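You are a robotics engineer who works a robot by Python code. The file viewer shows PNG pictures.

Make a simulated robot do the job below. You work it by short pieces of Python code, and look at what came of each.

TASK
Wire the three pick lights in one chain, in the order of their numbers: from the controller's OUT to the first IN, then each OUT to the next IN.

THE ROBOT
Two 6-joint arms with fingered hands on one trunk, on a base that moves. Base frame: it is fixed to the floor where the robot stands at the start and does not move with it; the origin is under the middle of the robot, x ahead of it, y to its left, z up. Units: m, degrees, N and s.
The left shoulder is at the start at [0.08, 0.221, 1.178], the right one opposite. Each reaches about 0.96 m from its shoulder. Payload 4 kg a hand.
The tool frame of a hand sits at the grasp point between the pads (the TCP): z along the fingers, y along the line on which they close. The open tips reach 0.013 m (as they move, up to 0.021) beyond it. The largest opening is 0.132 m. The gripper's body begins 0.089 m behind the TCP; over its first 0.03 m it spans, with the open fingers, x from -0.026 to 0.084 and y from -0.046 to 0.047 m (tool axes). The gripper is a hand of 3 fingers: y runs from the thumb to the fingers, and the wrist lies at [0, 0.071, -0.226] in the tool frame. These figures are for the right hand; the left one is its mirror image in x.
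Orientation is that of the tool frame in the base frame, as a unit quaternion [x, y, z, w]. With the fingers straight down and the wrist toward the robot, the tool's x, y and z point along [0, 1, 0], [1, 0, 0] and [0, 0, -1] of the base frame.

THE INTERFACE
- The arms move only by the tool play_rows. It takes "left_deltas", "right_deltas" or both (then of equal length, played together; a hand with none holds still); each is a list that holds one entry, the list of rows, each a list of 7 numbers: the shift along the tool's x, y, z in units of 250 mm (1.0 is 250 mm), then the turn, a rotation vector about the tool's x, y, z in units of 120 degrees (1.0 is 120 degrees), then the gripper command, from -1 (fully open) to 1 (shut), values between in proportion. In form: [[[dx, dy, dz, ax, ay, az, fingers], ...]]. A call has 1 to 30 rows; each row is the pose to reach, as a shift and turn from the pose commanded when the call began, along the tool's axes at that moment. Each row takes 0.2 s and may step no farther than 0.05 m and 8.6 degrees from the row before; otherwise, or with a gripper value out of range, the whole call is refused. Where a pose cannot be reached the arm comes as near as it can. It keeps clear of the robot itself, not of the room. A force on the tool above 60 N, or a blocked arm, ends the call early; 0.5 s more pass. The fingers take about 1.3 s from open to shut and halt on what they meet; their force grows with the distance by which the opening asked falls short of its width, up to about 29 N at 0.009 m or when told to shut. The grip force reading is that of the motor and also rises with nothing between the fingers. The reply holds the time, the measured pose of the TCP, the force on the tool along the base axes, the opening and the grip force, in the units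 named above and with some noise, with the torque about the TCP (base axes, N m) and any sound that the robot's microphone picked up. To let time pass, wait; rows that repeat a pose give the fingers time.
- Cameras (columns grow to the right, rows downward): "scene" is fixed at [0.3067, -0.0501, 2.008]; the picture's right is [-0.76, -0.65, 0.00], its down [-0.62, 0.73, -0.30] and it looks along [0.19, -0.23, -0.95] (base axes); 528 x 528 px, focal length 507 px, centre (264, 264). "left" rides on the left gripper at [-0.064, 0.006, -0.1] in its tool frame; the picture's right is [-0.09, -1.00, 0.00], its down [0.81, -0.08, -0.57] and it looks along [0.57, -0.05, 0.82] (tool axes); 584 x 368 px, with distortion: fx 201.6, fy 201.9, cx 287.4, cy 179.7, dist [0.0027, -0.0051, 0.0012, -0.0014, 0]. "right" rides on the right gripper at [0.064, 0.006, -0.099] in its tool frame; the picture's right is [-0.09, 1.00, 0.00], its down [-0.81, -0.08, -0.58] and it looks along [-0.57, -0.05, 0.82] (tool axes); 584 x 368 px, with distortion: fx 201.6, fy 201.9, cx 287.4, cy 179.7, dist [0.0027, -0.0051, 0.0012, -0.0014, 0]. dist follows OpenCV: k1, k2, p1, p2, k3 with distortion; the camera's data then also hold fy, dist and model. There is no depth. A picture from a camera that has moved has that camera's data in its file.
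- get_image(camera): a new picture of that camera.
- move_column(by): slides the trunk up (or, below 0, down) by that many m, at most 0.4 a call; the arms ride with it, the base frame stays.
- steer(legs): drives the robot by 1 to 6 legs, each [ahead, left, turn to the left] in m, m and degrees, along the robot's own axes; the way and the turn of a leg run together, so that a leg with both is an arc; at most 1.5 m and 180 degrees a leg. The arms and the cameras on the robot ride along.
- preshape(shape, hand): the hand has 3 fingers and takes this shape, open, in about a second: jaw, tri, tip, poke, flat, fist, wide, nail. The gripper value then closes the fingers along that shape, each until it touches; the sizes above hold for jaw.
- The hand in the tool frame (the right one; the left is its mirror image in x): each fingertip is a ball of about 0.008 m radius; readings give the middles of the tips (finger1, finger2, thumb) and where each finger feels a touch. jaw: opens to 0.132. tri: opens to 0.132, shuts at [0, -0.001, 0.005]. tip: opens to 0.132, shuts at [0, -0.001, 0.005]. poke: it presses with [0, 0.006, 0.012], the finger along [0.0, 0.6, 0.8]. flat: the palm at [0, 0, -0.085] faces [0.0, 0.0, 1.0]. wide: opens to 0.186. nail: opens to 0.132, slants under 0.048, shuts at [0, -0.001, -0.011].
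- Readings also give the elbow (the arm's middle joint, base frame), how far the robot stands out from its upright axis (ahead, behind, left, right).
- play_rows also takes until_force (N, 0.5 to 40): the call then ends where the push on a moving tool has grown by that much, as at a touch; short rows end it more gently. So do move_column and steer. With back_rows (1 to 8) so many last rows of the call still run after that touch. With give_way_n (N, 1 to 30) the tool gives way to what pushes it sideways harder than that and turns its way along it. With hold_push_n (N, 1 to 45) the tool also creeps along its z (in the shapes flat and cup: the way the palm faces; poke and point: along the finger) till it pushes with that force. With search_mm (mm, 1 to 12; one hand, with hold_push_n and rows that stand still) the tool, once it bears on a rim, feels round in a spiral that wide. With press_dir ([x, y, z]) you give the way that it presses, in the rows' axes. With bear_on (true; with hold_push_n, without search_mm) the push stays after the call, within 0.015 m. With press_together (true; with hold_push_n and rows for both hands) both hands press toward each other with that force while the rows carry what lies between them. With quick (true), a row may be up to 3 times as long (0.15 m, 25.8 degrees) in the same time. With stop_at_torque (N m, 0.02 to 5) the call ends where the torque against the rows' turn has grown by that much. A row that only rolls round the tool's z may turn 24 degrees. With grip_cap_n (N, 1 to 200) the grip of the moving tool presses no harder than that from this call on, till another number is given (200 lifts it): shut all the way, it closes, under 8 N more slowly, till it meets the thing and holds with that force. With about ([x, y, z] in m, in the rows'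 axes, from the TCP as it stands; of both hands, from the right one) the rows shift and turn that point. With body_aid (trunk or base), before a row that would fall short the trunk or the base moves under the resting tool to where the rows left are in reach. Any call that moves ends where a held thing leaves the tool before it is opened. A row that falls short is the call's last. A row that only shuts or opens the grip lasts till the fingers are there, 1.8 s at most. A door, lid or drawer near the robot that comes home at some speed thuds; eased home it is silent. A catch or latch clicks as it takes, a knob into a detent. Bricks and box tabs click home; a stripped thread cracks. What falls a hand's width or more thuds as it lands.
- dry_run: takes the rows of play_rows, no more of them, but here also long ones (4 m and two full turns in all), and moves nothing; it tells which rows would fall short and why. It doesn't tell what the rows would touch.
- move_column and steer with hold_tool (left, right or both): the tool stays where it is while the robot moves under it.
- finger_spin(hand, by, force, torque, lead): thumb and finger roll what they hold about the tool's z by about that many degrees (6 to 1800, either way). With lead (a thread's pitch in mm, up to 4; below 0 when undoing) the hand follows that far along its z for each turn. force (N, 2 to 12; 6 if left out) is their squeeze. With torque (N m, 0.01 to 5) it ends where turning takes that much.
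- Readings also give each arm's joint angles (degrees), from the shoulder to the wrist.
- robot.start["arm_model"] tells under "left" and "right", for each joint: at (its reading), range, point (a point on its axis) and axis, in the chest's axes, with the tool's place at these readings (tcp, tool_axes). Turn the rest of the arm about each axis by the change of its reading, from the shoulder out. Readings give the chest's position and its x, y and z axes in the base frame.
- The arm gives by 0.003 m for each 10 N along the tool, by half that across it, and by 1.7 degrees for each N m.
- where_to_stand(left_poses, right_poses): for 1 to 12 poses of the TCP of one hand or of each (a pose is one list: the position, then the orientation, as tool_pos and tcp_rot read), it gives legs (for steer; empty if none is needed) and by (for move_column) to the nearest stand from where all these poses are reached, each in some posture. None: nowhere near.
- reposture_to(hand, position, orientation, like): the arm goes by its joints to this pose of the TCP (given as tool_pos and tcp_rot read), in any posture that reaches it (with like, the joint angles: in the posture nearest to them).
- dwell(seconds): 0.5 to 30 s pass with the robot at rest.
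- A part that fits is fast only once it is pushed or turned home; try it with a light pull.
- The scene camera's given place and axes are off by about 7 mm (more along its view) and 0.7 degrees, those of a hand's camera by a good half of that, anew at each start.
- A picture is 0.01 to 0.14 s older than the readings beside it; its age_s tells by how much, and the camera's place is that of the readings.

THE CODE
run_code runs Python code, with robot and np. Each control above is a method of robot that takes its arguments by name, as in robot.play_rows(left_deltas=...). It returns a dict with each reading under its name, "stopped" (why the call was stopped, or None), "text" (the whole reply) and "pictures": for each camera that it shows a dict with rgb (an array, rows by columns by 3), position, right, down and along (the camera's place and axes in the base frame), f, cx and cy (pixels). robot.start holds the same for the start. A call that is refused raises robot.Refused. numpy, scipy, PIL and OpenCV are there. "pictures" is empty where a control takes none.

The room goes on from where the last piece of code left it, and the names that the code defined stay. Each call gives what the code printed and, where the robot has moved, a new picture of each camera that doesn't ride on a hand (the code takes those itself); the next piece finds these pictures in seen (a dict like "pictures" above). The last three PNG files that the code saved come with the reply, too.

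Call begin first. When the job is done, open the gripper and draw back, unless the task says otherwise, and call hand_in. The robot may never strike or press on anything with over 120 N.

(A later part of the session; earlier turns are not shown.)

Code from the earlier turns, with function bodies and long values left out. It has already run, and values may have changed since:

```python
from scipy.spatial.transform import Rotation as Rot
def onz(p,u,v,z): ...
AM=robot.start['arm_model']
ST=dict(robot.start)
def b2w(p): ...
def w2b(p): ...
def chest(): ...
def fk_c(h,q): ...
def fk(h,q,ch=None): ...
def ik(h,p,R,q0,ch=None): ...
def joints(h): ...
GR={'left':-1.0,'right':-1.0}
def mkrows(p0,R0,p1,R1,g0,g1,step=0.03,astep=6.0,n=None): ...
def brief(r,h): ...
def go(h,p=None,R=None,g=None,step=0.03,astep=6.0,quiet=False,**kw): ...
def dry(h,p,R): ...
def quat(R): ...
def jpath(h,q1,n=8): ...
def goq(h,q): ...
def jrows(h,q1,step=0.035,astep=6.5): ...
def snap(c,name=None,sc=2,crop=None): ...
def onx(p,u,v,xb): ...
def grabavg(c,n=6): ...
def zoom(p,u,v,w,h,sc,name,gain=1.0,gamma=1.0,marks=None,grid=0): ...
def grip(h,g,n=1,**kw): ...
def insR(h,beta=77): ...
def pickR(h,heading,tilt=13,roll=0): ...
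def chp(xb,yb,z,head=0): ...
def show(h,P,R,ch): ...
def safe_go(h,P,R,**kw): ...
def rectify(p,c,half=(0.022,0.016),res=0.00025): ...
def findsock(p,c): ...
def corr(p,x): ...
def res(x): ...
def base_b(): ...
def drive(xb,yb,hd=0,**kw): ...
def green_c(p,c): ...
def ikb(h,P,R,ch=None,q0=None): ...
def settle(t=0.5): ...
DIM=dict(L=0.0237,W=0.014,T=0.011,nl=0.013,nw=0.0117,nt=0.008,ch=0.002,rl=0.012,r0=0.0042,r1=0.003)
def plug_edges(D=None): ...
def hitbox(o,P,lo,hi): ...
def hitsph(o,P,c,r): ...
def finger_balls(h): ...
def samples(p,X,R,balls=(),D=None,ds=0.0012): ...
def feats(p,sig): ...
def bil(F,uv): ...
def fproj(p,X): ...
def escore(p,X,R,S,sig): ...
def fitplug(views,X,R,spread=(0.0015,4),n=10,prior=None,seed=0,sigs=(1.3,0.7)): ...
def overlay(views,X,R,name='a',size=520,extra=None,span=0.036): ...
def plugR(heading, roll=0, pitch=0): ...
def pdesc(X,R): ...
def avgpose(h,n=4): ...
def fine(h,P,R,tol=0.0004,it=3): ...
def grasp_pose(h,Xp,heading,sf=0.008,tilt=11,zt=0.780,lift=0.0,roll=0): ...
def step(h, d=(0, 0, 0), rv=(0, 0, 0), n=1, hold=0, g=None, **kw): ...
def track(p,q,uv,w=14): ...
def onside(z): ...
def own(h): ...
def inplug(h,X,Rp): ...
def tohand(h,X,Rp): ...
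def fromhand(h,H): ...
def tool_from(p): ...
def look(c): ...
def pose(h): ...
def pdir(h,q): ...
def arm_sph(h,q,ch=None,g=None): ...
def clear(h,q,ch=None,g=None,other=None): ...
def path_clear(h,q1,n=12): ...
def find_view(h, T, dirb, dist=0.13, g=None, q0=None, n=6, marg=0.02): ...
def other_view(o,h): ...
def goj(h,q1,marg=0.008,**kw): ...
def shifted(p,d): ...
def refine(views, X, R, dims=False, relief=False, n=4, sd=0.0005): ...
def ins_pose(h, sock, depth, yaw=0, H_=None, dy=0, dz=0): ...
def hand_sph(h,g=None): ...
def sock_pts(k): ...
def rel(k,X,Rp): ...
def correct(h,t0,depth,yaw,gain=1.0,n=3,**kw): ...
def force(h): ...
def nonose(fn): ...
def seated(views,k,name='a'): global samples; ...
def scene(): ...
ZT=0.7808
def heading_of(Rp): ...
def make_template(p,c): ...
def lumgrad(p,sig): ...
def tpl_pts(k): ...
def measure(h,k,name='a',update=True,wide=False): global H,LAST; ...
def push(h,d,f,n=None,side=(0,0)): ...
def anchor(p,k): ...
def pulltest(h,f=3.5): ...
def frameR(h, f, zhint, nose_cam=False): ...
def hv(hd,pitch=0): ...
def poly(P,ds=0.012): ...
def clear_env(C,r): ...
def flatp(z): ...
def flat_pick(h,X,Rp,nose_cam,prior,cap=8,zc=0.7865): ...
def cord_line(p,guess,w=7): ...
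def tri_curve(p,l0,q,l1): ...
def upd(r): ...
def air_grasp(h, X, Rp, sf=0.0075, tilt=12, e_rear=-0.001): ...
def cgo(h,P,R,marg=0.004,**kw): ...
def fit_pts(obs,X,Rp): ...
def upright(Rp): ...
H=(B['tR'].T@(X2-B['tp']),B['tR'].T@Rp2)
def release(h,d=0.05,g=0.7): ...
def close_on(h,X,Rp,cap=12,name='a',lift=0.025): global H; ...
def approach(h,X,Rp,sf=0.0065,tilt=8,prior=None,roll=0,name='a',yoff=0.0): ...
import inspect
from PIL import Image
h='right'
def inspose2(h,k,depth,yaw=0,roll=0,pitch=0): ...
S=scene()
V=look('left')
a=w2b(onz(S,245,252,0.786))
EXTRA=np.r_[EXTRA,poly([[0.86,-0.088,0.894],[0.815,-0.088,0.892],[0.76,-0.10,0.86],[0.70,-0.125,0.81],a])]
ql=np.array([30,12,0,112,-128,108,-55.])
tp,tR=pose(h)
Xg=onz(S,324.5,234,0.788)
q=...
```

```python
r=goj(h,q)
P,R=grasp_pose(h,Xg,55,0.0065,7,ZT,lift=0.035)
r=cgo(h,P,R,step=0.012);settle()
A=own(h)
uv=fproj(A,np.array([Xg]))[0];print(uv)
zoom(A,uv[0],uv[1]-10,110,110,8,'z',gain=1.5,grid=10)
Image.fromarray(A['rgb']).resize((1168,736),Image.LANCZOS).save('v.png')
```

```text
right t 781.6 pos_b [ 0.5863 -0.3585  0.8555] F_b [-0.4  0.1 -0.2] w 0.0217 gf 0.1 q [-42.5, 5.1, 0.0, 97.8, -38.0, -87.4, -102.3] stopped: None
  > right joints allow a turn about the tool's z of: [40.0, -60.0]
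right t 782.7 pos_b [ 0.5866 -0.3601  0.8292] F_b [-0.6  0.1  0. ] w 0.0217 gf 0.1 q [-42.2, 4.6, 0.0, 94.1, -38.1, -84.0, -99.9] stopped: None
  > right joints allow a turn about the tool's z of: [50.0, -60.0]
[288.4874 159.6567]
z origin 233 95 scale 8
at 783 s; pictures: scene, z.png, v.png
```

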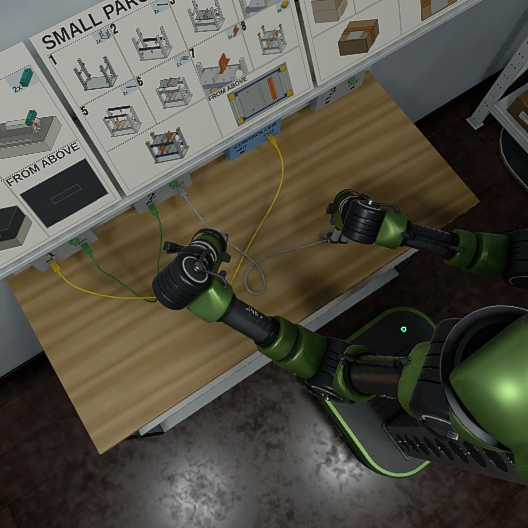

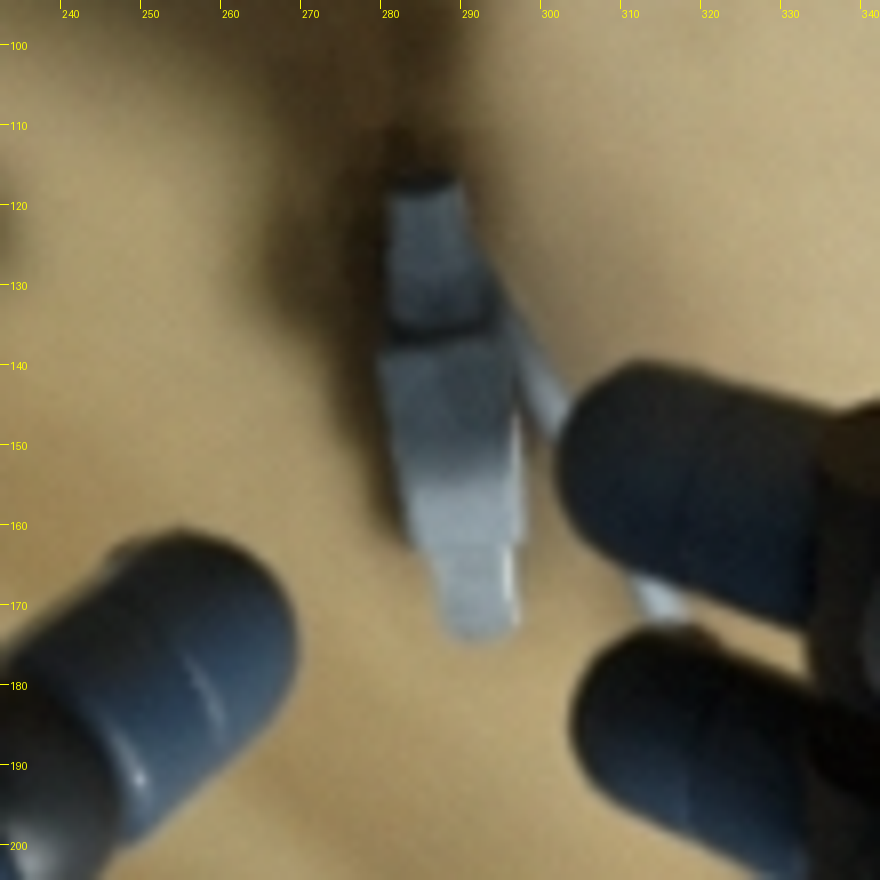

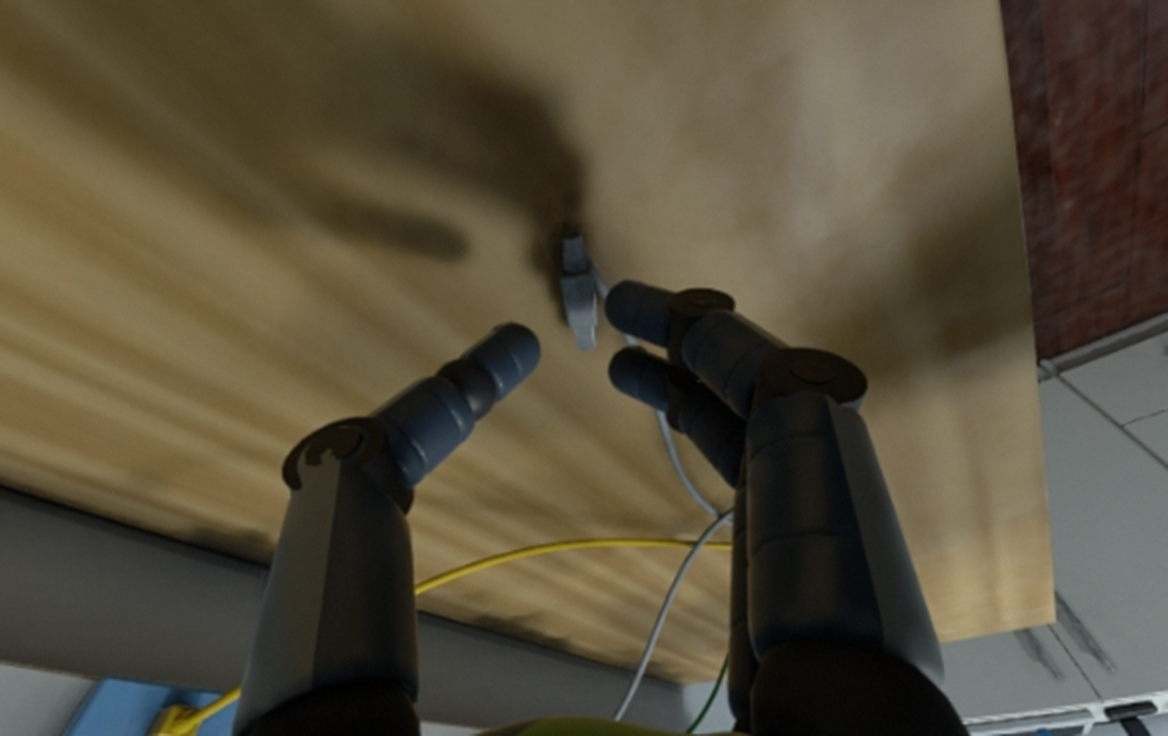

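```python
prior=onside(0.7878)
Xp,Rp=fitplug([A],Xg,plugR(58),n=8,spread=(0.002,4),prior=prior);pdesc(Xp,Rp)
# second view, shifted so the cord is not hidden by the fingers
grip(h,0.3)
B=own(h)
X2,Rp2=fitplug([B],Xp,Rp,n=3,spread=(0.001,2),prior=prior);pdesc(X2,Rp2)
overlay([A,B],Xp,Rp,size=500,span=0.05)
zoom(B,300,170,120,150,7,'z',gain=1.5,grid=10)
print(DIM)
```

```text
fit scores [np.float64(-27.7), np.float64(-27.7), np.float64(-27.7), np.float64(-27.7), np.float64(-27.7)] spread deg [np.float64(0.0), np.float64(0.1), np.float64(0.0)]
plug front [ 0.5945 -0.3451  0.7878] heading 57.3 pitch -0.1 roll(0=on side) 0.1
right g 0.3 w 0.0461 gf 0.1 tips [[0.011, 0.031, 0.0053], [-0.0121, 0.0309, 0.0043], [0.0, -0.0315, 0.0041]] F [-1.  -0.3  0.3] None []
fit scores [np.float64(-31.4), np.float64(-31.4), np.float64(-31.4)] spread deg [np.float64(0.0), np.float64(0.1)]
plug front [ 0.5944 -0.3451  0.7878] heading 56.9 pitch -0.3 roll(0=on side) 0.1
z origin 240 95 scale 7
{'L': 0.0232, 'W': 0.0141, 'T': 0.011, 'nl': 0.013, 'nw': 0.0117, 'nt': 0.008, 'ch': 0.002, 'rl': 0.012, 'r0': 0.0042, 'r1': 0.003}
at 784 s; pictures: scene, a.png, z.png
```

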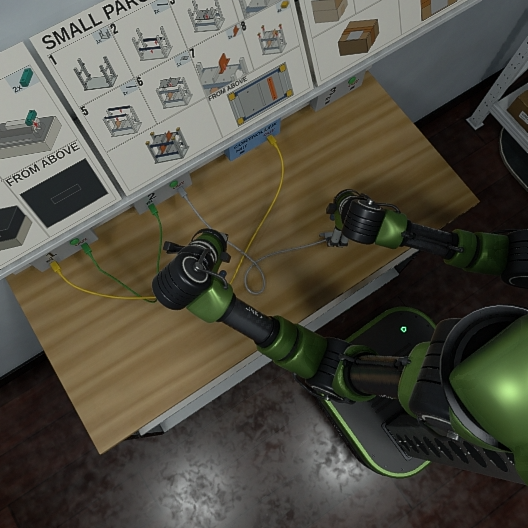

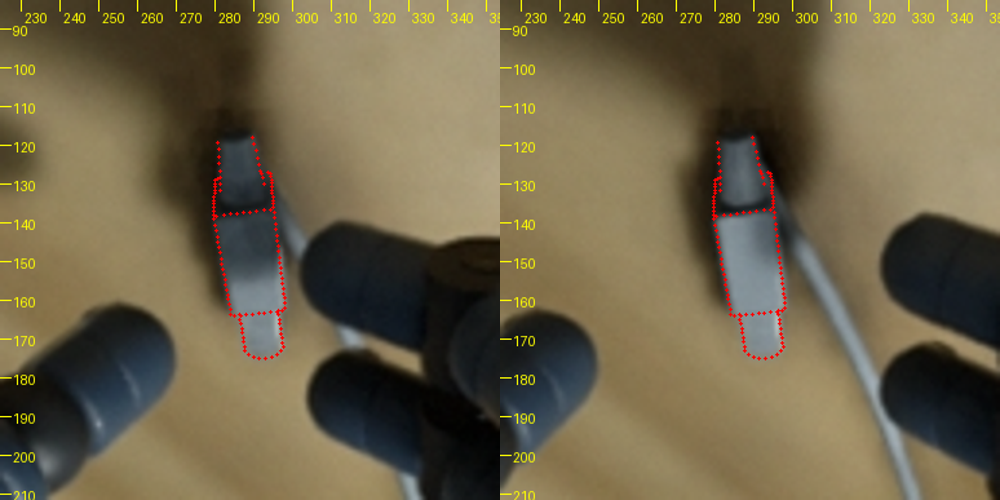

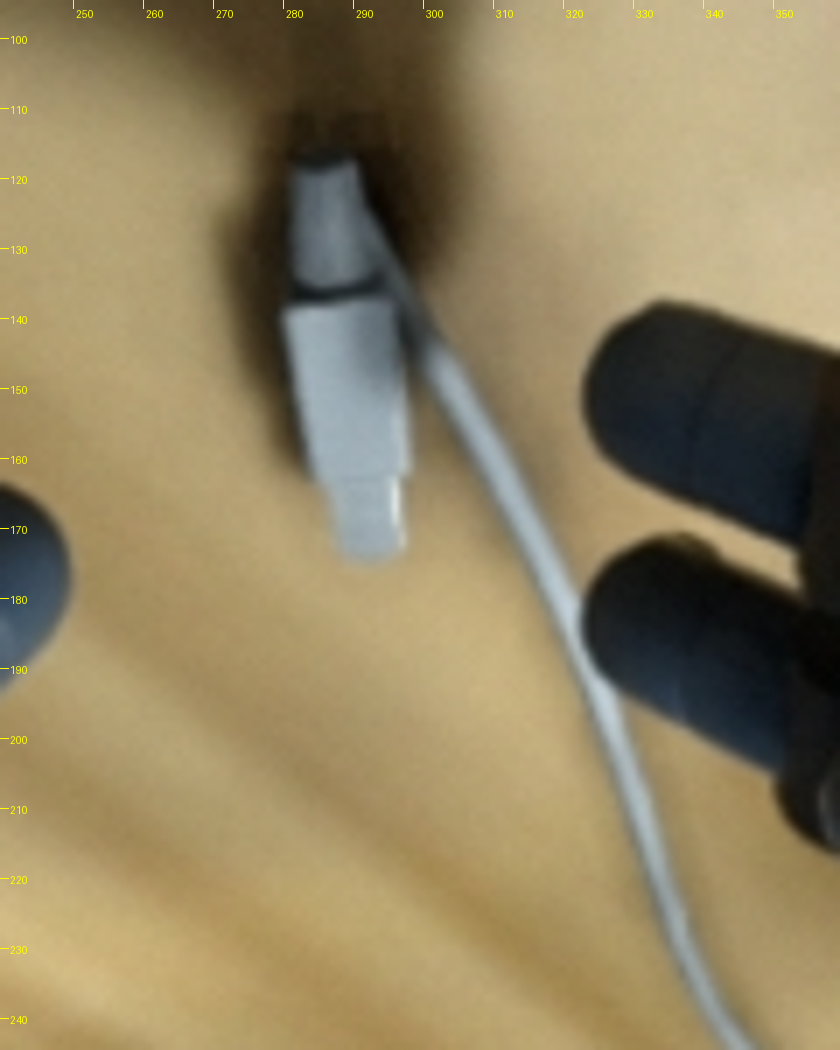

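```python
f=Rp[:,0];lft=np.cross([0,0,1],f)
for uv in [(296,134),(303,149),(311,163),(318,177),(326,196),(336,225)]:
    for z in (0.783,0.786):
        d=onz(B,*uv,z)-Xp;print(uv,z,'ahead %.1f left %.1f'%(d@f*1000,d@lft*1000),end=' | ')
    print()
step(h,(0,0,0.04),n=3)
r=upd(robot.preshape(shape='tip',hand='right'));GR[h]=-1;print(r['text'])
grip(h,0.7)
A=own(h);Image.fromarray(A['rgb']).resize((1168,736),Image.LANCZOS).save('v.png')
```

```text
(296, 134) 0.783 ahead -18.3 left 6.1 | (296, 134) 0.786 ahead -20.0 left 6.2 | 
(303, 149) 0.783 ahead -4.1 left 10.4 | (303, 149) 0.786 ahead -6.1 left 10.3 | 
(311, 163) 0.783 ahead 11.0 left 16.0 | (311, 163) 0.786 ahead 8.7 left 15.9 | 
(318, 177) 0.783 ahead 27.8 left 21.5 | (318, 177) 0.786 ahead 25.1 left 21.2 | 
(326, 196) 0.783 ahead 54.1 left 28.7 | (326, 196) 0.786 ahead 50.8 left 28.2 | 
(336, 225) 0.783 ahead 104.7 left 40.1 | (336, 225) 0.786 ahead 100.4 left 39.4 | 
clock: 785.8
left_tool_pos: [0.5724, -0.2287, 1.001]
left_tcp_rot: [-0.209, 0.974, -0.08, -0.019]
left_wrist_force: [-0.3, -0.4, -0.4]
left_ft_torque: [-0.04, -0.01, -0.01]
left_gripper_width: 0.0185
left_finger_force: 0.2
left_shape: jaw
left_fingertips: [[-0.0113, 0.0184, 0.0047], [0.0122, 0.0185, 0.0061], [0.0, -0.0193, 0.0042]]
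left_joint angles: [30.0, 11.6, 0.0, 113.1, -127.9, 108.5, -54.4]
left_elbow: [0.2506, -0.2091, 1.0495]
right_tool_pos: [0.4611, -0.5118, 0.8711]
right_tcp_rot: [-0.331, 0.942, 0.019, 0.059]
right_wrist_force: [0.7, 0.1, 0.1]
right_ft_torque: [0.0, 0.01, 0.0]
right_gripper_width: 0.1321
right_finger_force: 0.0
right_shape: tip
right_fingertips: [[0.0121, 0.0739, 0.0056], [-0.0118, 0.0735, 0.0048], [-0.0003, -0.0753, 0.0051]]
right_joint angles: [-42.2, 5.1, 0.0, 100.3, -37.9, -89.2, -103.9]
right_elbow: [0.0919, -0.6285, 1.0423]
trunk travel left (down, up): [-0.663, 0.177]
robot x, y, heading: [0.006, -0.4272, -14.8]
stands out: [0.562, 0.29, 0.492, 0.321]
chest position: [0.0086, -0.4286, 1.4109]
chest axes: [[0.9658, -0.2592, -0.0019], [0.2592, 0.9658, -0.001], [0.0021, 0.0005, 1.0]]
right g 0.7 w 0.0186 gf 0.1 tips [[0.0122, 0.015, 0.004], [-0.0122, 0.0156, 0.0047], [-0.0004, -0.015, 0.0028]] F [ 0.4  0.1 -0.2] None []
at 788 s; pictures: scene, v.png
```

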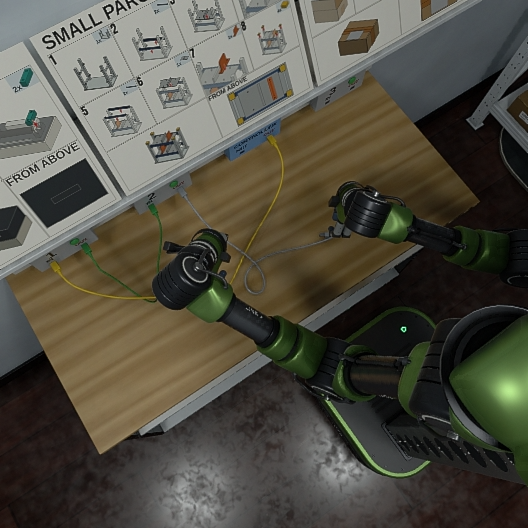

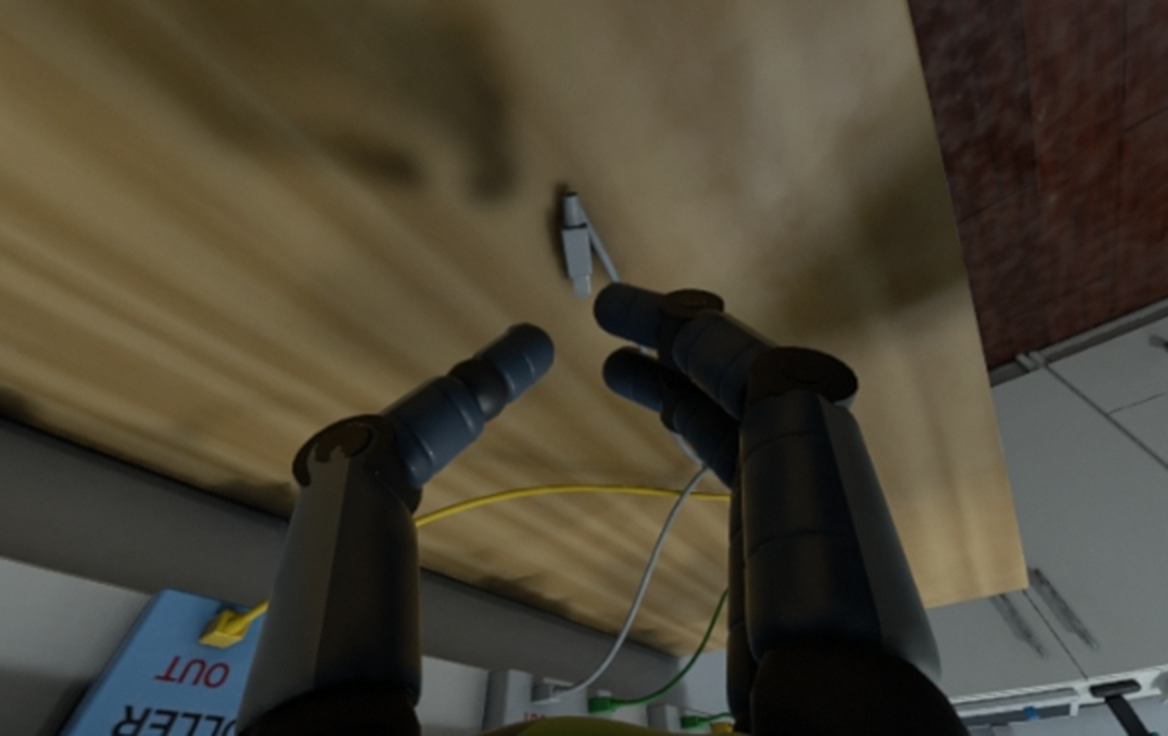

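```python
r=upd(robot.preshape(shape='jaw',hand='right'));GR[h]=-1
grip(h,0.3)
tips=np.array(ST['right_fingertips']);rear=tips[0]
J=Xp-f*(DIM['L']+DIM['rl'])
def pushpose(J,hd,ahead,left,z):
    R=pickR(h,hd,7);ff=b2w((np.cos(np.radians(hd)),np.sin(np.radians(hd)),0));ll=np.cross([0,0,1],ff)
    c=J+ff*(0.0352+ahead)+ll*left;c[2]=ZT+z
    return c-R@rear,R
q=joints(h)
for hd in (57,30,0,-30,-60,-80):
    P,R=pushpose(J,hd,0.008,0.012,0.009);q,e=ik(h,P,R,q);print(hd,q.round(0),round(e,4),np.round(clear(h,q),3),((P+tips@R.T)[:,2]-ZT).round(4))
print(AM[h]['range'])
```

```text
right g 0.3 w 0.0468 gf 0.0 tips [[0.0132, 0.0308, 0.0052], [-0.0116, 0.0311, 0.005], [-0.0002, -0.0327, 0.0043]] F [ 0.2 -0.2 -0.2] None []
57 [-41.  11.   0.  80. -38. -76. -98.] 0.0 [0.    0.192] [0.009  0.0122 0.0115]
30 [-39.  15.   0.  74. -40. -91. -77.] 0.0 [0.    0.177] [0.009  0.0122 0.0115]
0 [ -37.   19.    0.   70.  -36. -107.  -55.] 0.0 [0.    0.177] [0.009  0.0122 0.0115]
-30 [ -32.   21.    0.   64.  -24. -115.  -29.] 0.0263 [-0.009  0.201] [0.009  0.0122 0.0115]
-60 [ -30.   25.    0.   52.   -6. -115.    3.] 0.0601 [-0.013  0.221] [0.009  0.0122 0.0115]
-80 [ -29.   20.    0.   60.    8. -115.   25.] 0.0639 [-0.013  0.24 ] [0.009  0.0122 0.0115]
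[[-107.0, 107.0], [-66.0, 124.0], [0.0, 0.0], [2.0, 147.0], [-164.0, 164.0], [-115.0, 115.0], [-172.0, 172.0]]
at 791 s; pictures: scene
```

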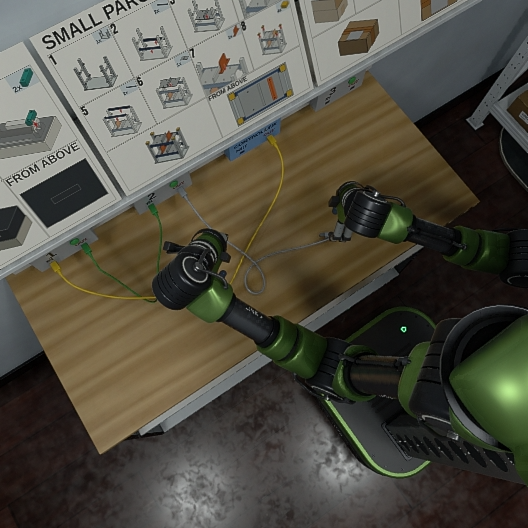

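```python
cp,cR=chest();bb=base_b()[0]
for yb in (-0.408,-0.3,-0.2):
  for cz in (1.41,1.48,1.54):
    ch=(cp+b2w((0,yb-bb[1],0))+[0,0,cz-cp[2]],cR);q=joints(h);o=[]
    for hd in (57,20,-15,-35,-50,-65):
        P,R=pushpose(J,hd,0.008,0.012,0.009);q,e=ik(h,P,R,q,ch);o.append((hd,int(q[3]),int(q[5]),round(e,3)))
    print(yb,cz,[(a,b,c,float(d)) for a,b,c,d in o])
```

```text
-0.408 1.41 [(57, 80, -76, 0.0), (20, 72, -97, 0.0), (-15, 68, -114, 0.0), (-35, 61, -114, 0.035), (-50, 55, -114, 0.053), (-65, 51, -114, 0.063)]
-0.408 1.48 [(57, 64, -66, 0.0), (20, 55, -86, 0.0), (-15, 50, -102, 0.0), (-35, 50, -109, 0.0), (-50, 51, -113, 0.0), (-65, 53, -114, 0.003)]
-0.408 1.54 [(57, 45, -56, 0.0), (20, 30, -73, 0.0), (-15, 12, -81, 0.001), (-35, 12, -86, 0.001), (-50, 6, -86, 0.0), (-65, 2, -85, 0.003)]
-0.3 1.41 [(57, 92, -71, 0.0), (20, 85, -92, 0.0), (-15, 81, -111, 0.0), (-35, 79, -114, 0.026), (-50, 77, -114, 0.053), (-65, 76, -114, 0.071)]
-0.3 1.48 [(57, 78, -61, 0.0), (20, 71, -82, 0.0), (-15, 66, -101, 0.0), (-35, 65, -109, 0.0), (-50, 65, -114, 0.0), (-65, 64, -114, 0.014)]
-0.3 1.54 [(57, 63, -52, 0.0), (20, 54, -73, 0.0), (-15, 48, -90, 0.0), (-35, 46, -97, 0.0), (-50, 47, -102, 0.0), (-65, 48, -105, 0.0)]
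-0.2 1.41 [(57, 99, -64, 0.0), (20, 92, -84, 0.0), (-15, 88, -104, 0.0), (-35, 86, -114, 0.0), (-50, 84, -114, 0.031), (-65, 83, -114, 0.057)]
-0.2 1.48 [(57, 85, -53, 0.0), (20, 79, -75, 0.0), (-15, 73, -95, 0.0), (-35, 72, -104, 0.0), (-50, 71, -110, 0.0), (-65, 71, -114, 0.005)]
-0.2 1.54 [(57, 71, -44, 0.0), (20, 64, -66, 0.0), (-15, 57, -85, 0.0), (-35, 55, -94, 0.0), (-50, 54, -99, 0.0), (-65, 54, -104, 0.0)]
at 791 s; pictures: none, as the robot has not moved
```

```python
r=upd(robot.move_column(by=0.12,hold_tool='right'));print(ST['chest position'],r['stopped'])
r=drive(0.125,-0.30,hold_tool='right')
print(clear('left',joints('left')))
def look_plug(Xp,Rp,name='a',n=4,spread=(0.001,3),span=0.06):
    settle();A=own(h);X,R=fitplug([A],Xp,Rp,n=n,spread=spread,prior=prior);pdesc(X,R);overlay([A],X,R,size=600,span=span,name=name);return X,R
P,R=pushpose(J,57,0.009,0.0135,0.03);r=cgo(h,P,R,step=0.015)
Xp,Rp=look_plug(Xp,Rp)
def jt(X,R): return X-R[:,0]*0.0352
J=jt(Xp,Rp);hd=heading_of(Rp)
P,R=pushpose(J,hd,0.009,0.0135,0.0125);r=go(h,P,R,step=0.004,until_force=2)
Xp,Rp=look_plug(Xp,Rp)
def ballrel(X,Rp):
    tp,tR=pose(h);ff=Rp[:,0].copy();ff[2]=0;ll=np.cross([0,0,1],ff)
    for t in np.array(ST['right_fingertips']):
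        c=tp+tR@t;print('   ball ahead %.1f left %.1f z %.1f'%((c-X)@ff*1000,(c-X)@ll*1000,(c[2]-ZT)*1000))
ballrel(Xp,Rp)
```

```text
[0.0106, -0.4278, 1.5277] None
base (array([ 0.124, -0.307]), -0.3500000000000014) None stands out [0.562, 0.29, 0.491, 0.319] chest z 1.5287
(np.float64(0.06770268310040442), np.float64(0.27588455866828493))
right t 798.9 pos_b [ 0.6205 -0.3358  0.8171] F_b [ 0.4 -0.2 -0.1] w 0.0472 gf 0.0 q [-31.2, 5.2, 0.0, 71.5, -39.4, -57.9, -97.4] stopped: None
  > right joints allow a turn about the tool's z of: [300.0, -50.0]
fit scores [np.float64(-44.3), np.float64(-44.3), np.float64(-44.3), np.float64(-40.1)] spread deg [np.float64(0.0), np.float64(0.0), np.float64(0.2)]
plug front [ 0.5952 -0.3458  0.7878] heading 57.3 pitch -0.1 roll(0=on side) 0.4
right t 800.9 pos_b [ 0.6207 -0.3368  0.7997] F_b [0.4 0.2 0.8] w 0.0472 gf 0.1 q [-30.9, 6.3, 0.0, 67.2, -40.5, -55.0, -95.7] stopped: None
  > right joints allow a turn about the tool's z of: [300.0, -50.0]
fit scores [np.float64(-53.4), np.float64(-53.4), np.float64(-53.4), np.float64(-53.4)] spread deg [np.float64(0.1), np.float64(0.0), np.float64(0.1)]
plug front [ 0.5945 -0.3456  0.7878] heading 57.0 pitch -0.3 roll(0=on side) -0.1
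   ball ahead 9.1 left 13.5 z 12.3
   ball ahead 33.6 left 13.7 z 14.0
   ball ahead 22.6 left -50.0 z 14.7
at 801 s; pictures: scene, a.png
```

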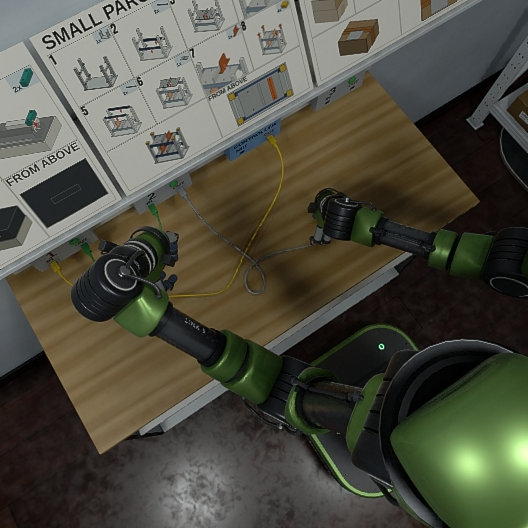

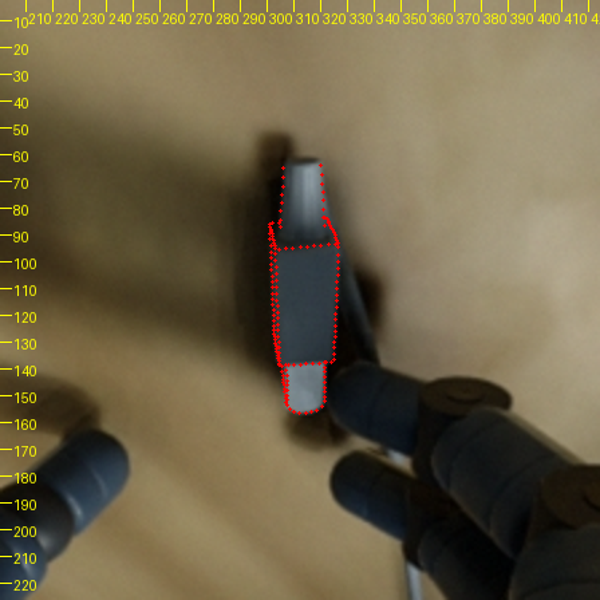

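```python
def path(h,poses,**kw):
    p0,R0=pose(h);rows=[list(map(float,np.r_[R0.T@(P-p0)/0.25,np.degrees(Rot.from_matrix(R0.T@R).as_rotvec())/120,GR[h]])) for P,R in poses]
    r=upd(robot.play_rows(**{h+'_deltas':[rows]},**kw));brief(r,h);return r
J=jt(Xp,Rp);hd=heading_of(Rp)
ps=[pushpose(J,hd-a,0.008,0.0125,max(0.0092,0.0122-a*0.0006)) for a in np.arange(1.5,27.1,1.5)]
r=path(h,ps,until_force=3)
hd2=hd-26;Rg=plugR(hd2);Xg=J+Rg[:,0]*0.0352
Xp,Rp=look_plug(Xg,Rg,n=6,spread=(0.0015,4));ballrel(Xp,Rp);print('joint moved',(w2b(jt(Xp,Rp)-J)*1000).round(1))
```

```text
right t 805.4 pos_b [ 0.6338 -0.3645  0.7972] F_b [0.2 0.7 0.7] w 0.0472 gf 0.0 q [-29.7, 11.2, 0.0, 60.1, -43.1, -70.1, -73.2] stopped: None
  > right joints allow a turn about the tool's z of: [270.0, -70.0]
fit scores [np.float64(-54.2), np.float64(-54.2), np.float64(-54.2), np.float64(-54.2), np.float64(-54.2)] spread deg [np.float64(0.1), np.float64(0.0), np.float64(0.0)]
plug front [ 0.6068 -0.3573  0.7878] heading 17.2 pitch -0.1 roll(0=on side) 0.1
   ball ahead 4.7 left 12.3 z 9.7
   ball ahead 28.5 left 17.9 z 11.5
   ball ahead 31.7 left -46.6 z 12.4
joint moved [-2.1  7.4 -0.1]
at 806 s; pictures: scene, a.png
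```

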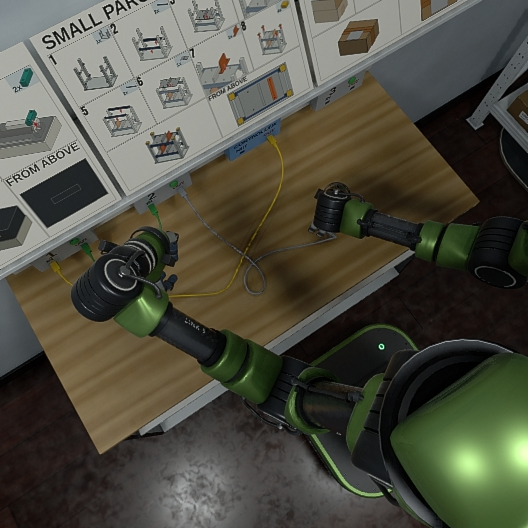

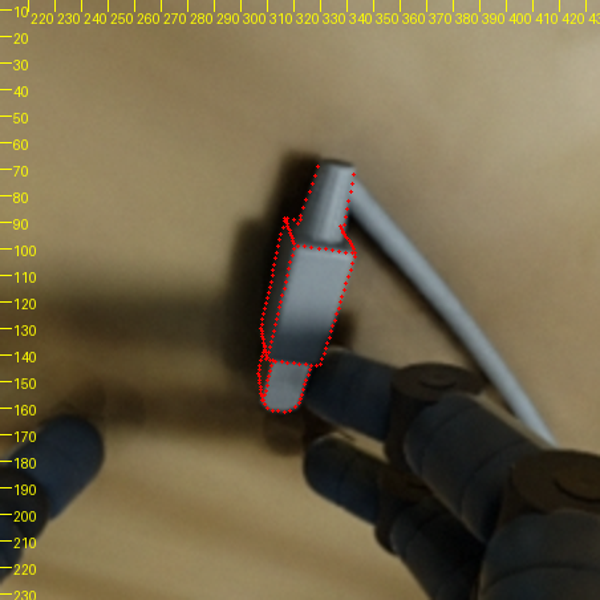

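```python
def turn_plug(Xp,Rp,ang,name):
    hd=heading_of(Rp);piv=Xp-Rp[:,0]*0.024
    def pp(a,left=0.0122):
        ff=b2w((np.cos(np.radians(hd-a)),np.sin(np.radians(hd-a)),0));return pushpose(piv-ff*0.0112,hd-a,0.007,left,0.0092)
    go(h,*pp(0,0.014),step=0.003,astep=3,quiet=True)
    r=path(h,[pp(a) for a in np.arange(2,ang+.1,2.0)],until_force=3)
    Rg=plugR(hd-ang);X,R=look_plug(piv+Rg[:,0]*0.024,Rg,name=name,n=6,spread=(0.0015,4),span=0.07);ballrel(X,R);return X,R
Xp,Rp=turn_plug(Xp,Rp,36,'a')
```

```text
right t 811.3 pos_b [ 0.6206 -0.3949  0.7971] F_b [0.4 0.3 0.3] w 0.0472 gf 0.0 q [-26.7, 18.5, 0.0, 49.9, -31.3, -94.8, -37.2] stopped: None
  > right joints allow a turn about the tool's z of: [220.0, -120.0]
fit scores [np.float64(-56.5), np.float64(-56.5), np.float64(-56.5), np.float64(-56.5), np.float64(-56.5)] spread deg [np.float64(0.0), np.float64(0.0), np.float64(0.0)]
plug front [ 0.6081 -0.3714  0.7878] heading -21.3 pitch -0.2 roll(0=on side) 0.4
   ball ahead 6.5 left 12.9 z 9.6
   ball ahead 30.9 left 13.9 z 11.3
   ball ahead 22.1 left -50.1 z 12.1
at 812 s; pictures: scene, a.png
```

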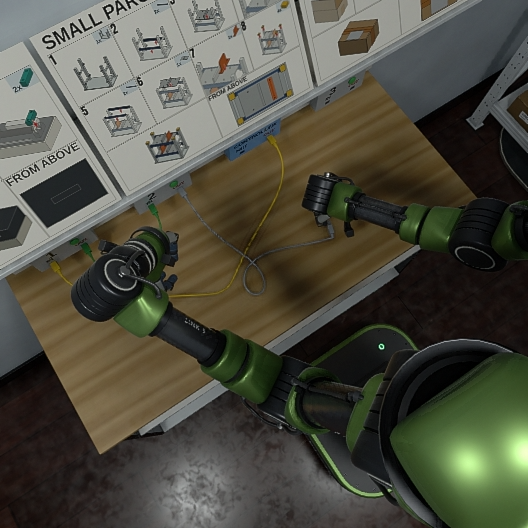

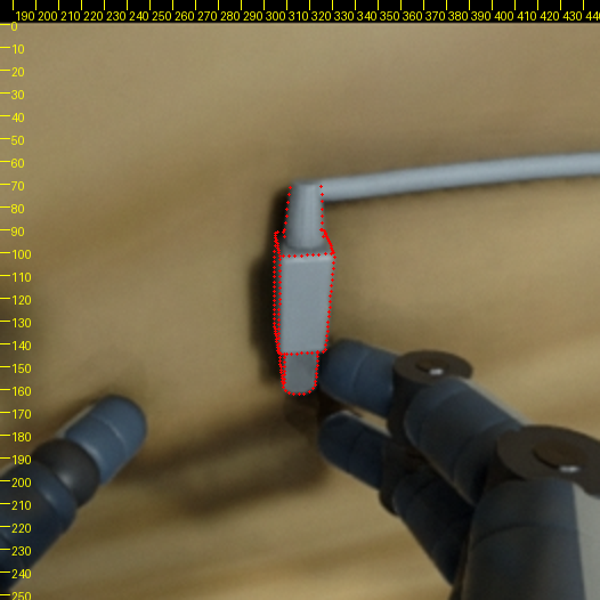

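```python
Xp,Rp=turn_plug(Xp,Rp,38,'a')
P,R=grasp_pose(h,Xp,heading_of(Rp),0.0065,7,ZT);q,e=ik(h,P,R,joints(h));print(q.round(0),e)
```

```text
right t 816.7 pos_b [ 0.5904 -0.41    0.7978] F_b [ 0.2  0.6 -0.6] w 0.0472 gf 0.0 q [-22.3, 19.6, 0.0, 48.2, -11.7, -106.5, -5.7] stopped: None
  > right joints allow a turn about the tool's z of: [180.0, -160.0]
fit scores [np.float64(-49.0), np.float64(-49.0), np.float64(-49.0), np.float64(-49.0), np.float64(-49.0)] spread deg [np.float64(0.1), np.float64(0.0), np.float64(0.0)]
plug front [ 0.5972 -0.3851  0.7878] heading -64.4 pitch -0.3 roll(0=on side) 0.4
   ball ahead 4.4 left 12.7 z 10.1
   ball ahead 28.7 left 15.1 z 11.9
   ball ahead 23.5 left -49.3 z 12.6
[ -26.   26.    0.   38.   -5. -104.    3.] 6.234840605249884e-14
at 817 s; pictures: scene, a.png
```

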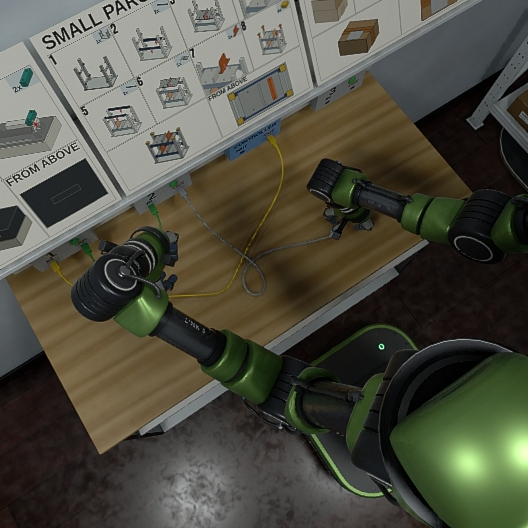

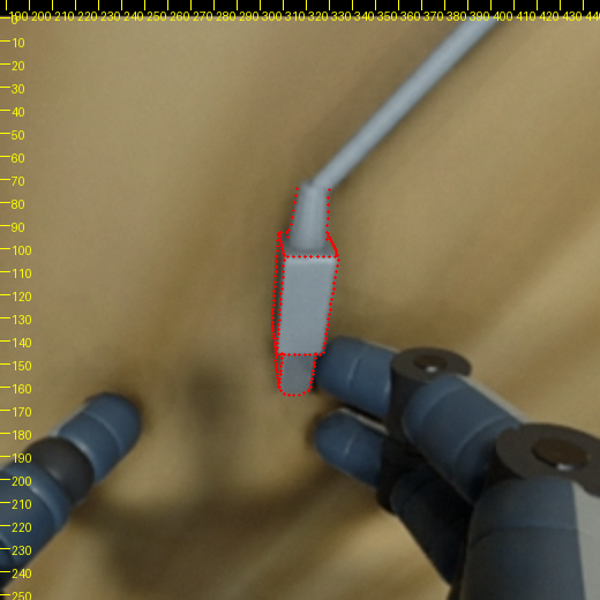

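```python
ff=Rp[:,0];ll=np.cross([0,0,1],ff)
step(h,w2b(ll)*0.003+[0,0,0.002]);step(h,(0,0,0.022),n=3)
grip(h,0.7)
res=approach(h,Xp,Rp,sf=0.0065,tilt=7)
Xp,Rp=res;print(force(h))
```

```text
right g 0.7 w 0.0206 gf 0.0 tips [[0.0118, 0.0171, 0.0049], [-0.012, 0.0168, 0.0042], [-0.0004, -0.0168, 0.0029]] F [-1.   0.3  0.4] None []
fit scores [np.float64(-31.6), np.float64(-31.6), np.float64(-31.6)] spread deg [np.float64(0.0), np.float64(0.1)]
plug front [ 0.5981 -0.3854  0.7878] heading -64.7 pitch 0.3 roll(0=on side) 0.0
fit scores [np.float64(-34.1), np.float64(-34.1), np.float64(-34.1)] spread deg [np.float64(0.0), np.float64(0.0)]
plug front [ 0.5976 -0.3852  0.7878] heading -64.7 pitch 0.4 roll(0=on side) 0.1
None
stopped in row 5 (right hand): the force on the tool changed by as much as was asked; the commanded pose now lies on the row's line, as far along as the tool got [[0.0164, 0.0157, 0.0137], None, None] [-0.5  0.5  3.1]
fit scores [np.float64(-36.3), np.float64(-36.3), np.float64(-36.3)] spread deg [np.float64(0.0), np.float64(0.1)]
plug front [ 0.5975 -0.3837  0.7878] heading -64.8 pitch 0.2 roll(0=on side) 0.1
tips in plug frame (mm; fwd, wide, thin) [[-28.9, 1.4, -17.7], [-4.1, 4.2, -16.8], [-16.5, 3.8, 19.5]]
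[-1.9  0.2  2. ]
at 828 s; pictures: scene, a.png
```

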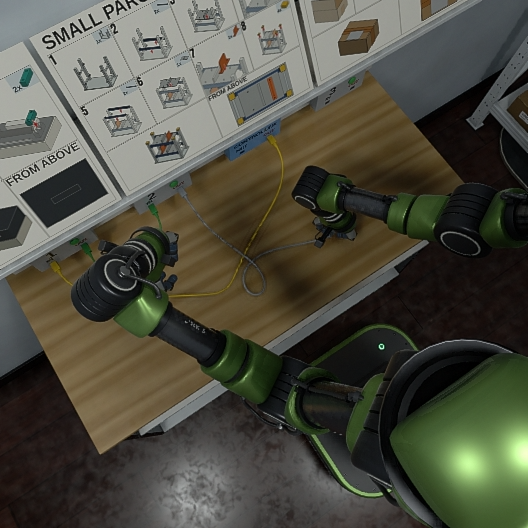

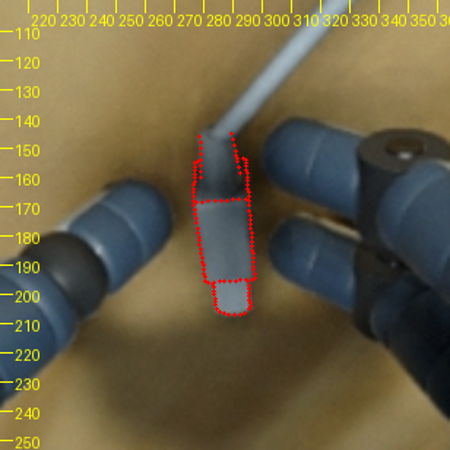

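```python
step(h,(0,0,0.003));ff=w2b(Rp[:,0]);ll=np.cross([0,0,1],ff)
step(h,-ff*0.002+ll*0.0005);r=step(h,(0,0,-0.005),n=7,until_force=2.5);settle();print(r['stopped'],force(h))
A=own(h);Xp,Rp=fitplug([A],Xp,Rp,n=3,spread=(0.0007,2),prior=prior);pdesc(Xp,Rp);inplug(h,Xp,Rp)
```

```text
stopped in row 7 (right hand): the force on the tool changed by as much as was asked; the commanded pose now lies on the row's line, as far along as the tool got [-0.3 -0.8  0.6]
fit scores [np.float64(-34.9), np.float64(-34.9), np.float64(-34.9)] spread deg [np.float64(0.0), np.float64(0.0)]
plug front [ 0.5979 -0.3853  0.7879] heading -64.5 pitch 0.3 roll(0=on side) 0.1
tips in plug frame (mm; fwd, wide, thin) [[-32.0, 3.3, -18.4], [-8.0, 5.8, -17.6], [-20.6, 5.5, 18.6]]
at 832 s; pictures: scene
```

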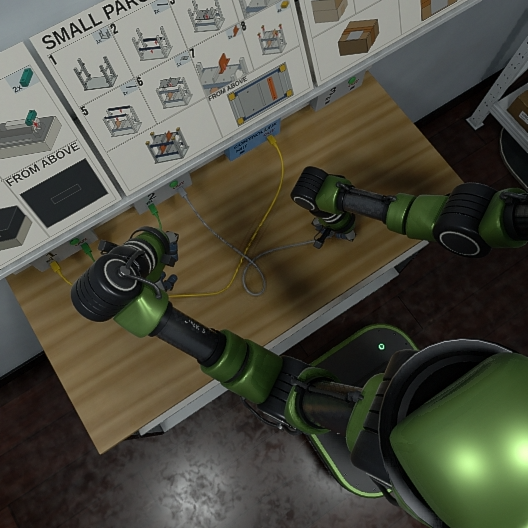

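```python
for i in range(5):
    step(h,(0,0,-0.0012));F=force(h);print(F)
    if F[2]>2.8: break
A=own(h);Xp,Rp=fitplug([A],Xp,Rp,n=3,spread=(0.0007,2),prior=prior);pdesc(Xp,Rp);inplug(h,Xp,Rp);overlay([A],Xp,Rp,size=450,span=0.05)
```

```text
[-0.7  1.6  2.5]
[ 1.8 -0.2  6.6]
fit scores [np.float64(-35.2), np.float64(-35.2), np.float64(-35.2)] spread deg [np.float64(0.0), np.float64(0.1)]
plug front [ 0.598  -0.3845  0.7878] heading -65.1 pitch 0.1 roll(0=on side) 0.2
tips in plug frame (mm; fwd, wide, thin) [[-31.2, 1.3, -19.0], [-7.0, 4.3, -18.6], [-19.2, 3.7, 17.7]]
at 834 s; pictures: scene, a.png
```

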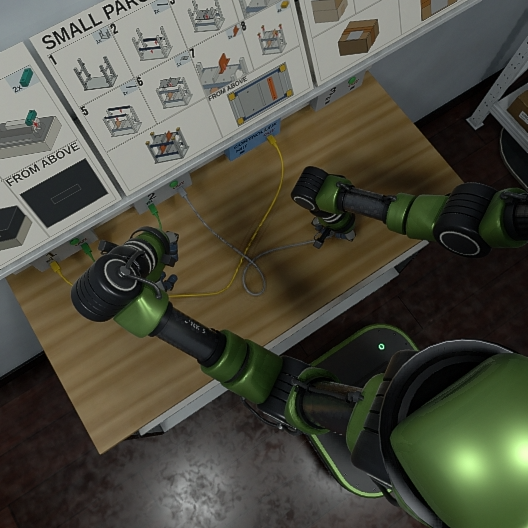

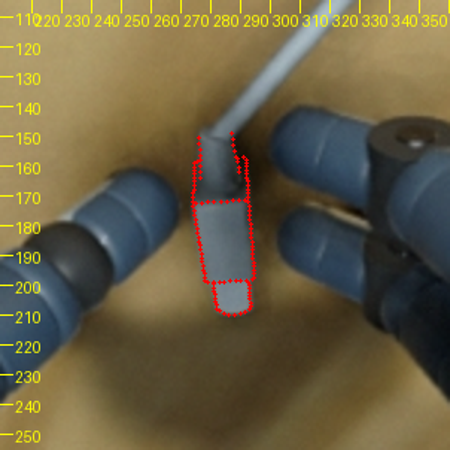

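```python
step(h,(0,0,0.0006));print(force(h))
close_on(h,Xp,Rp,cap=12,lift=0.025);print(H)
```

```text
[ 0.6 -0.7  7. ]
right g 1.0 w 0.007 gf 6.2 tips [[0.0121, 0.0107, 0.0054], [-0.012, 0.0118, 0.0053], [0.0003, -0.0135, 0.0036]] F [2.  1.1 4.6] None ['right_touch: [[0.0148, 0.0082, 0.0112], [-0.0113, 0.0056, 0.0046], [0.0, -0.0059, 0.0044]]']
right g 1.0 w 0.0064 gf 11.4 tips [[0.0121, 0.0107, 0.0054], [-0.0117, 0.0121, 0.0059], [0.0006, -0.0112, 0.0025]] F [1.1 0.8 4.5] None ['right_touch: [[0.0128, 0.0065, 0.0081], [-0.0113, 0.0075, 0.0048], [0.0004, -0.0057, 0.004]]']
fit scores [np.float64(-25.0), np.float64(-24.7), np.float64(-24.6), np.float64(-24.5), np.float64(-21.9)] spread deg [np.float64(1.0), np.float64(0.7), np.float64(0.7)]
plug front [ 0.6003 -0.3848  0.7879] heading -66.1 pitch 0.4 roll(0=on side) 2.6
tips in plug frame (mm; fwd, wide, thin) [[-32.4, 0.5, -9.7], [-8.8, 2.7, -11.9], [-20.7, 5.6, 11.7]]
None [[0.0114, 0.0054, 0.0065], [-0.0109, 0.0069, 0.0048], [-0.0006, -0.0042, 0.0046]] 0.0063 12.5
(array([-0.0197,  0.0001,  0.01  ]), array([[-0.9929, -0.1142,  0.0343],
       [-0.0298, -0.0405, -0.9987],
       [ 0.1154, -0.9926,  0.0368]]))
at 840 s; pictures: scene, a.png
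```

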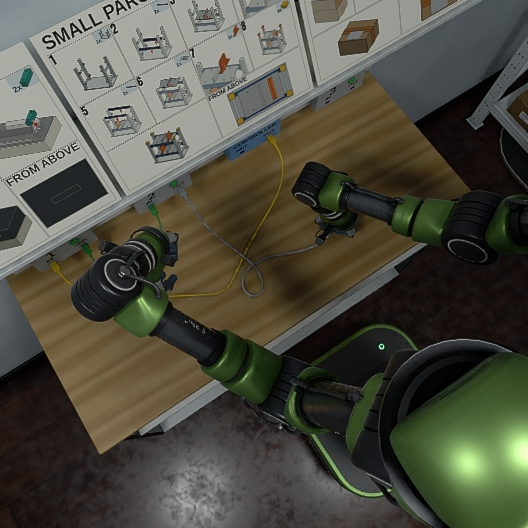

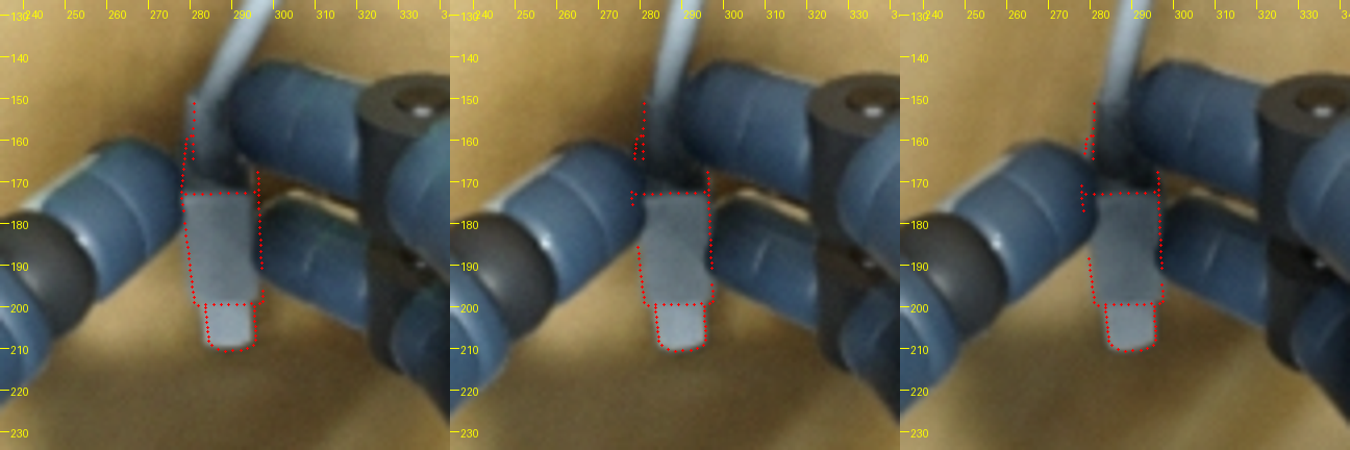

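```python
tp,tR=pose(h)
r=cgo(h,b2w((0.60,-0.385,0.90)),tR,step=0.015,until_force=5)
r=cgo(h,b2w((0.62,-0.40,0.95)),pickR(h,-10,7,20),step=0.015,until_force=5)
settle();S=scene();Image.fromarray(S['rgb']).crop((130,60,430,360)).resize((1050,1050),Image.LANCZOS).save('s.png')
A=own(h);overlay([A],*fromhand(h,H),size=450,name='a',span=0.05)
```

```text
NOT MOVED, reach [ -26.   20.    0.   55.   -6. -115.    2.] 0.005272051753276906
right t 845.8 pos_b [ 0.6199 -0.4007  0.9518] F_b [-0.2 -0.5  0.6] w 0.0064 gf 12.3 q [-17.2, 2.9, 0.0, 98.7, -21.2, -104.6, -64.2] stopped: None
  > right joints allow a turn about the tool's z of: [20.0, -100.0]
at 846 s; pictures: scene, s.png, a.png
```

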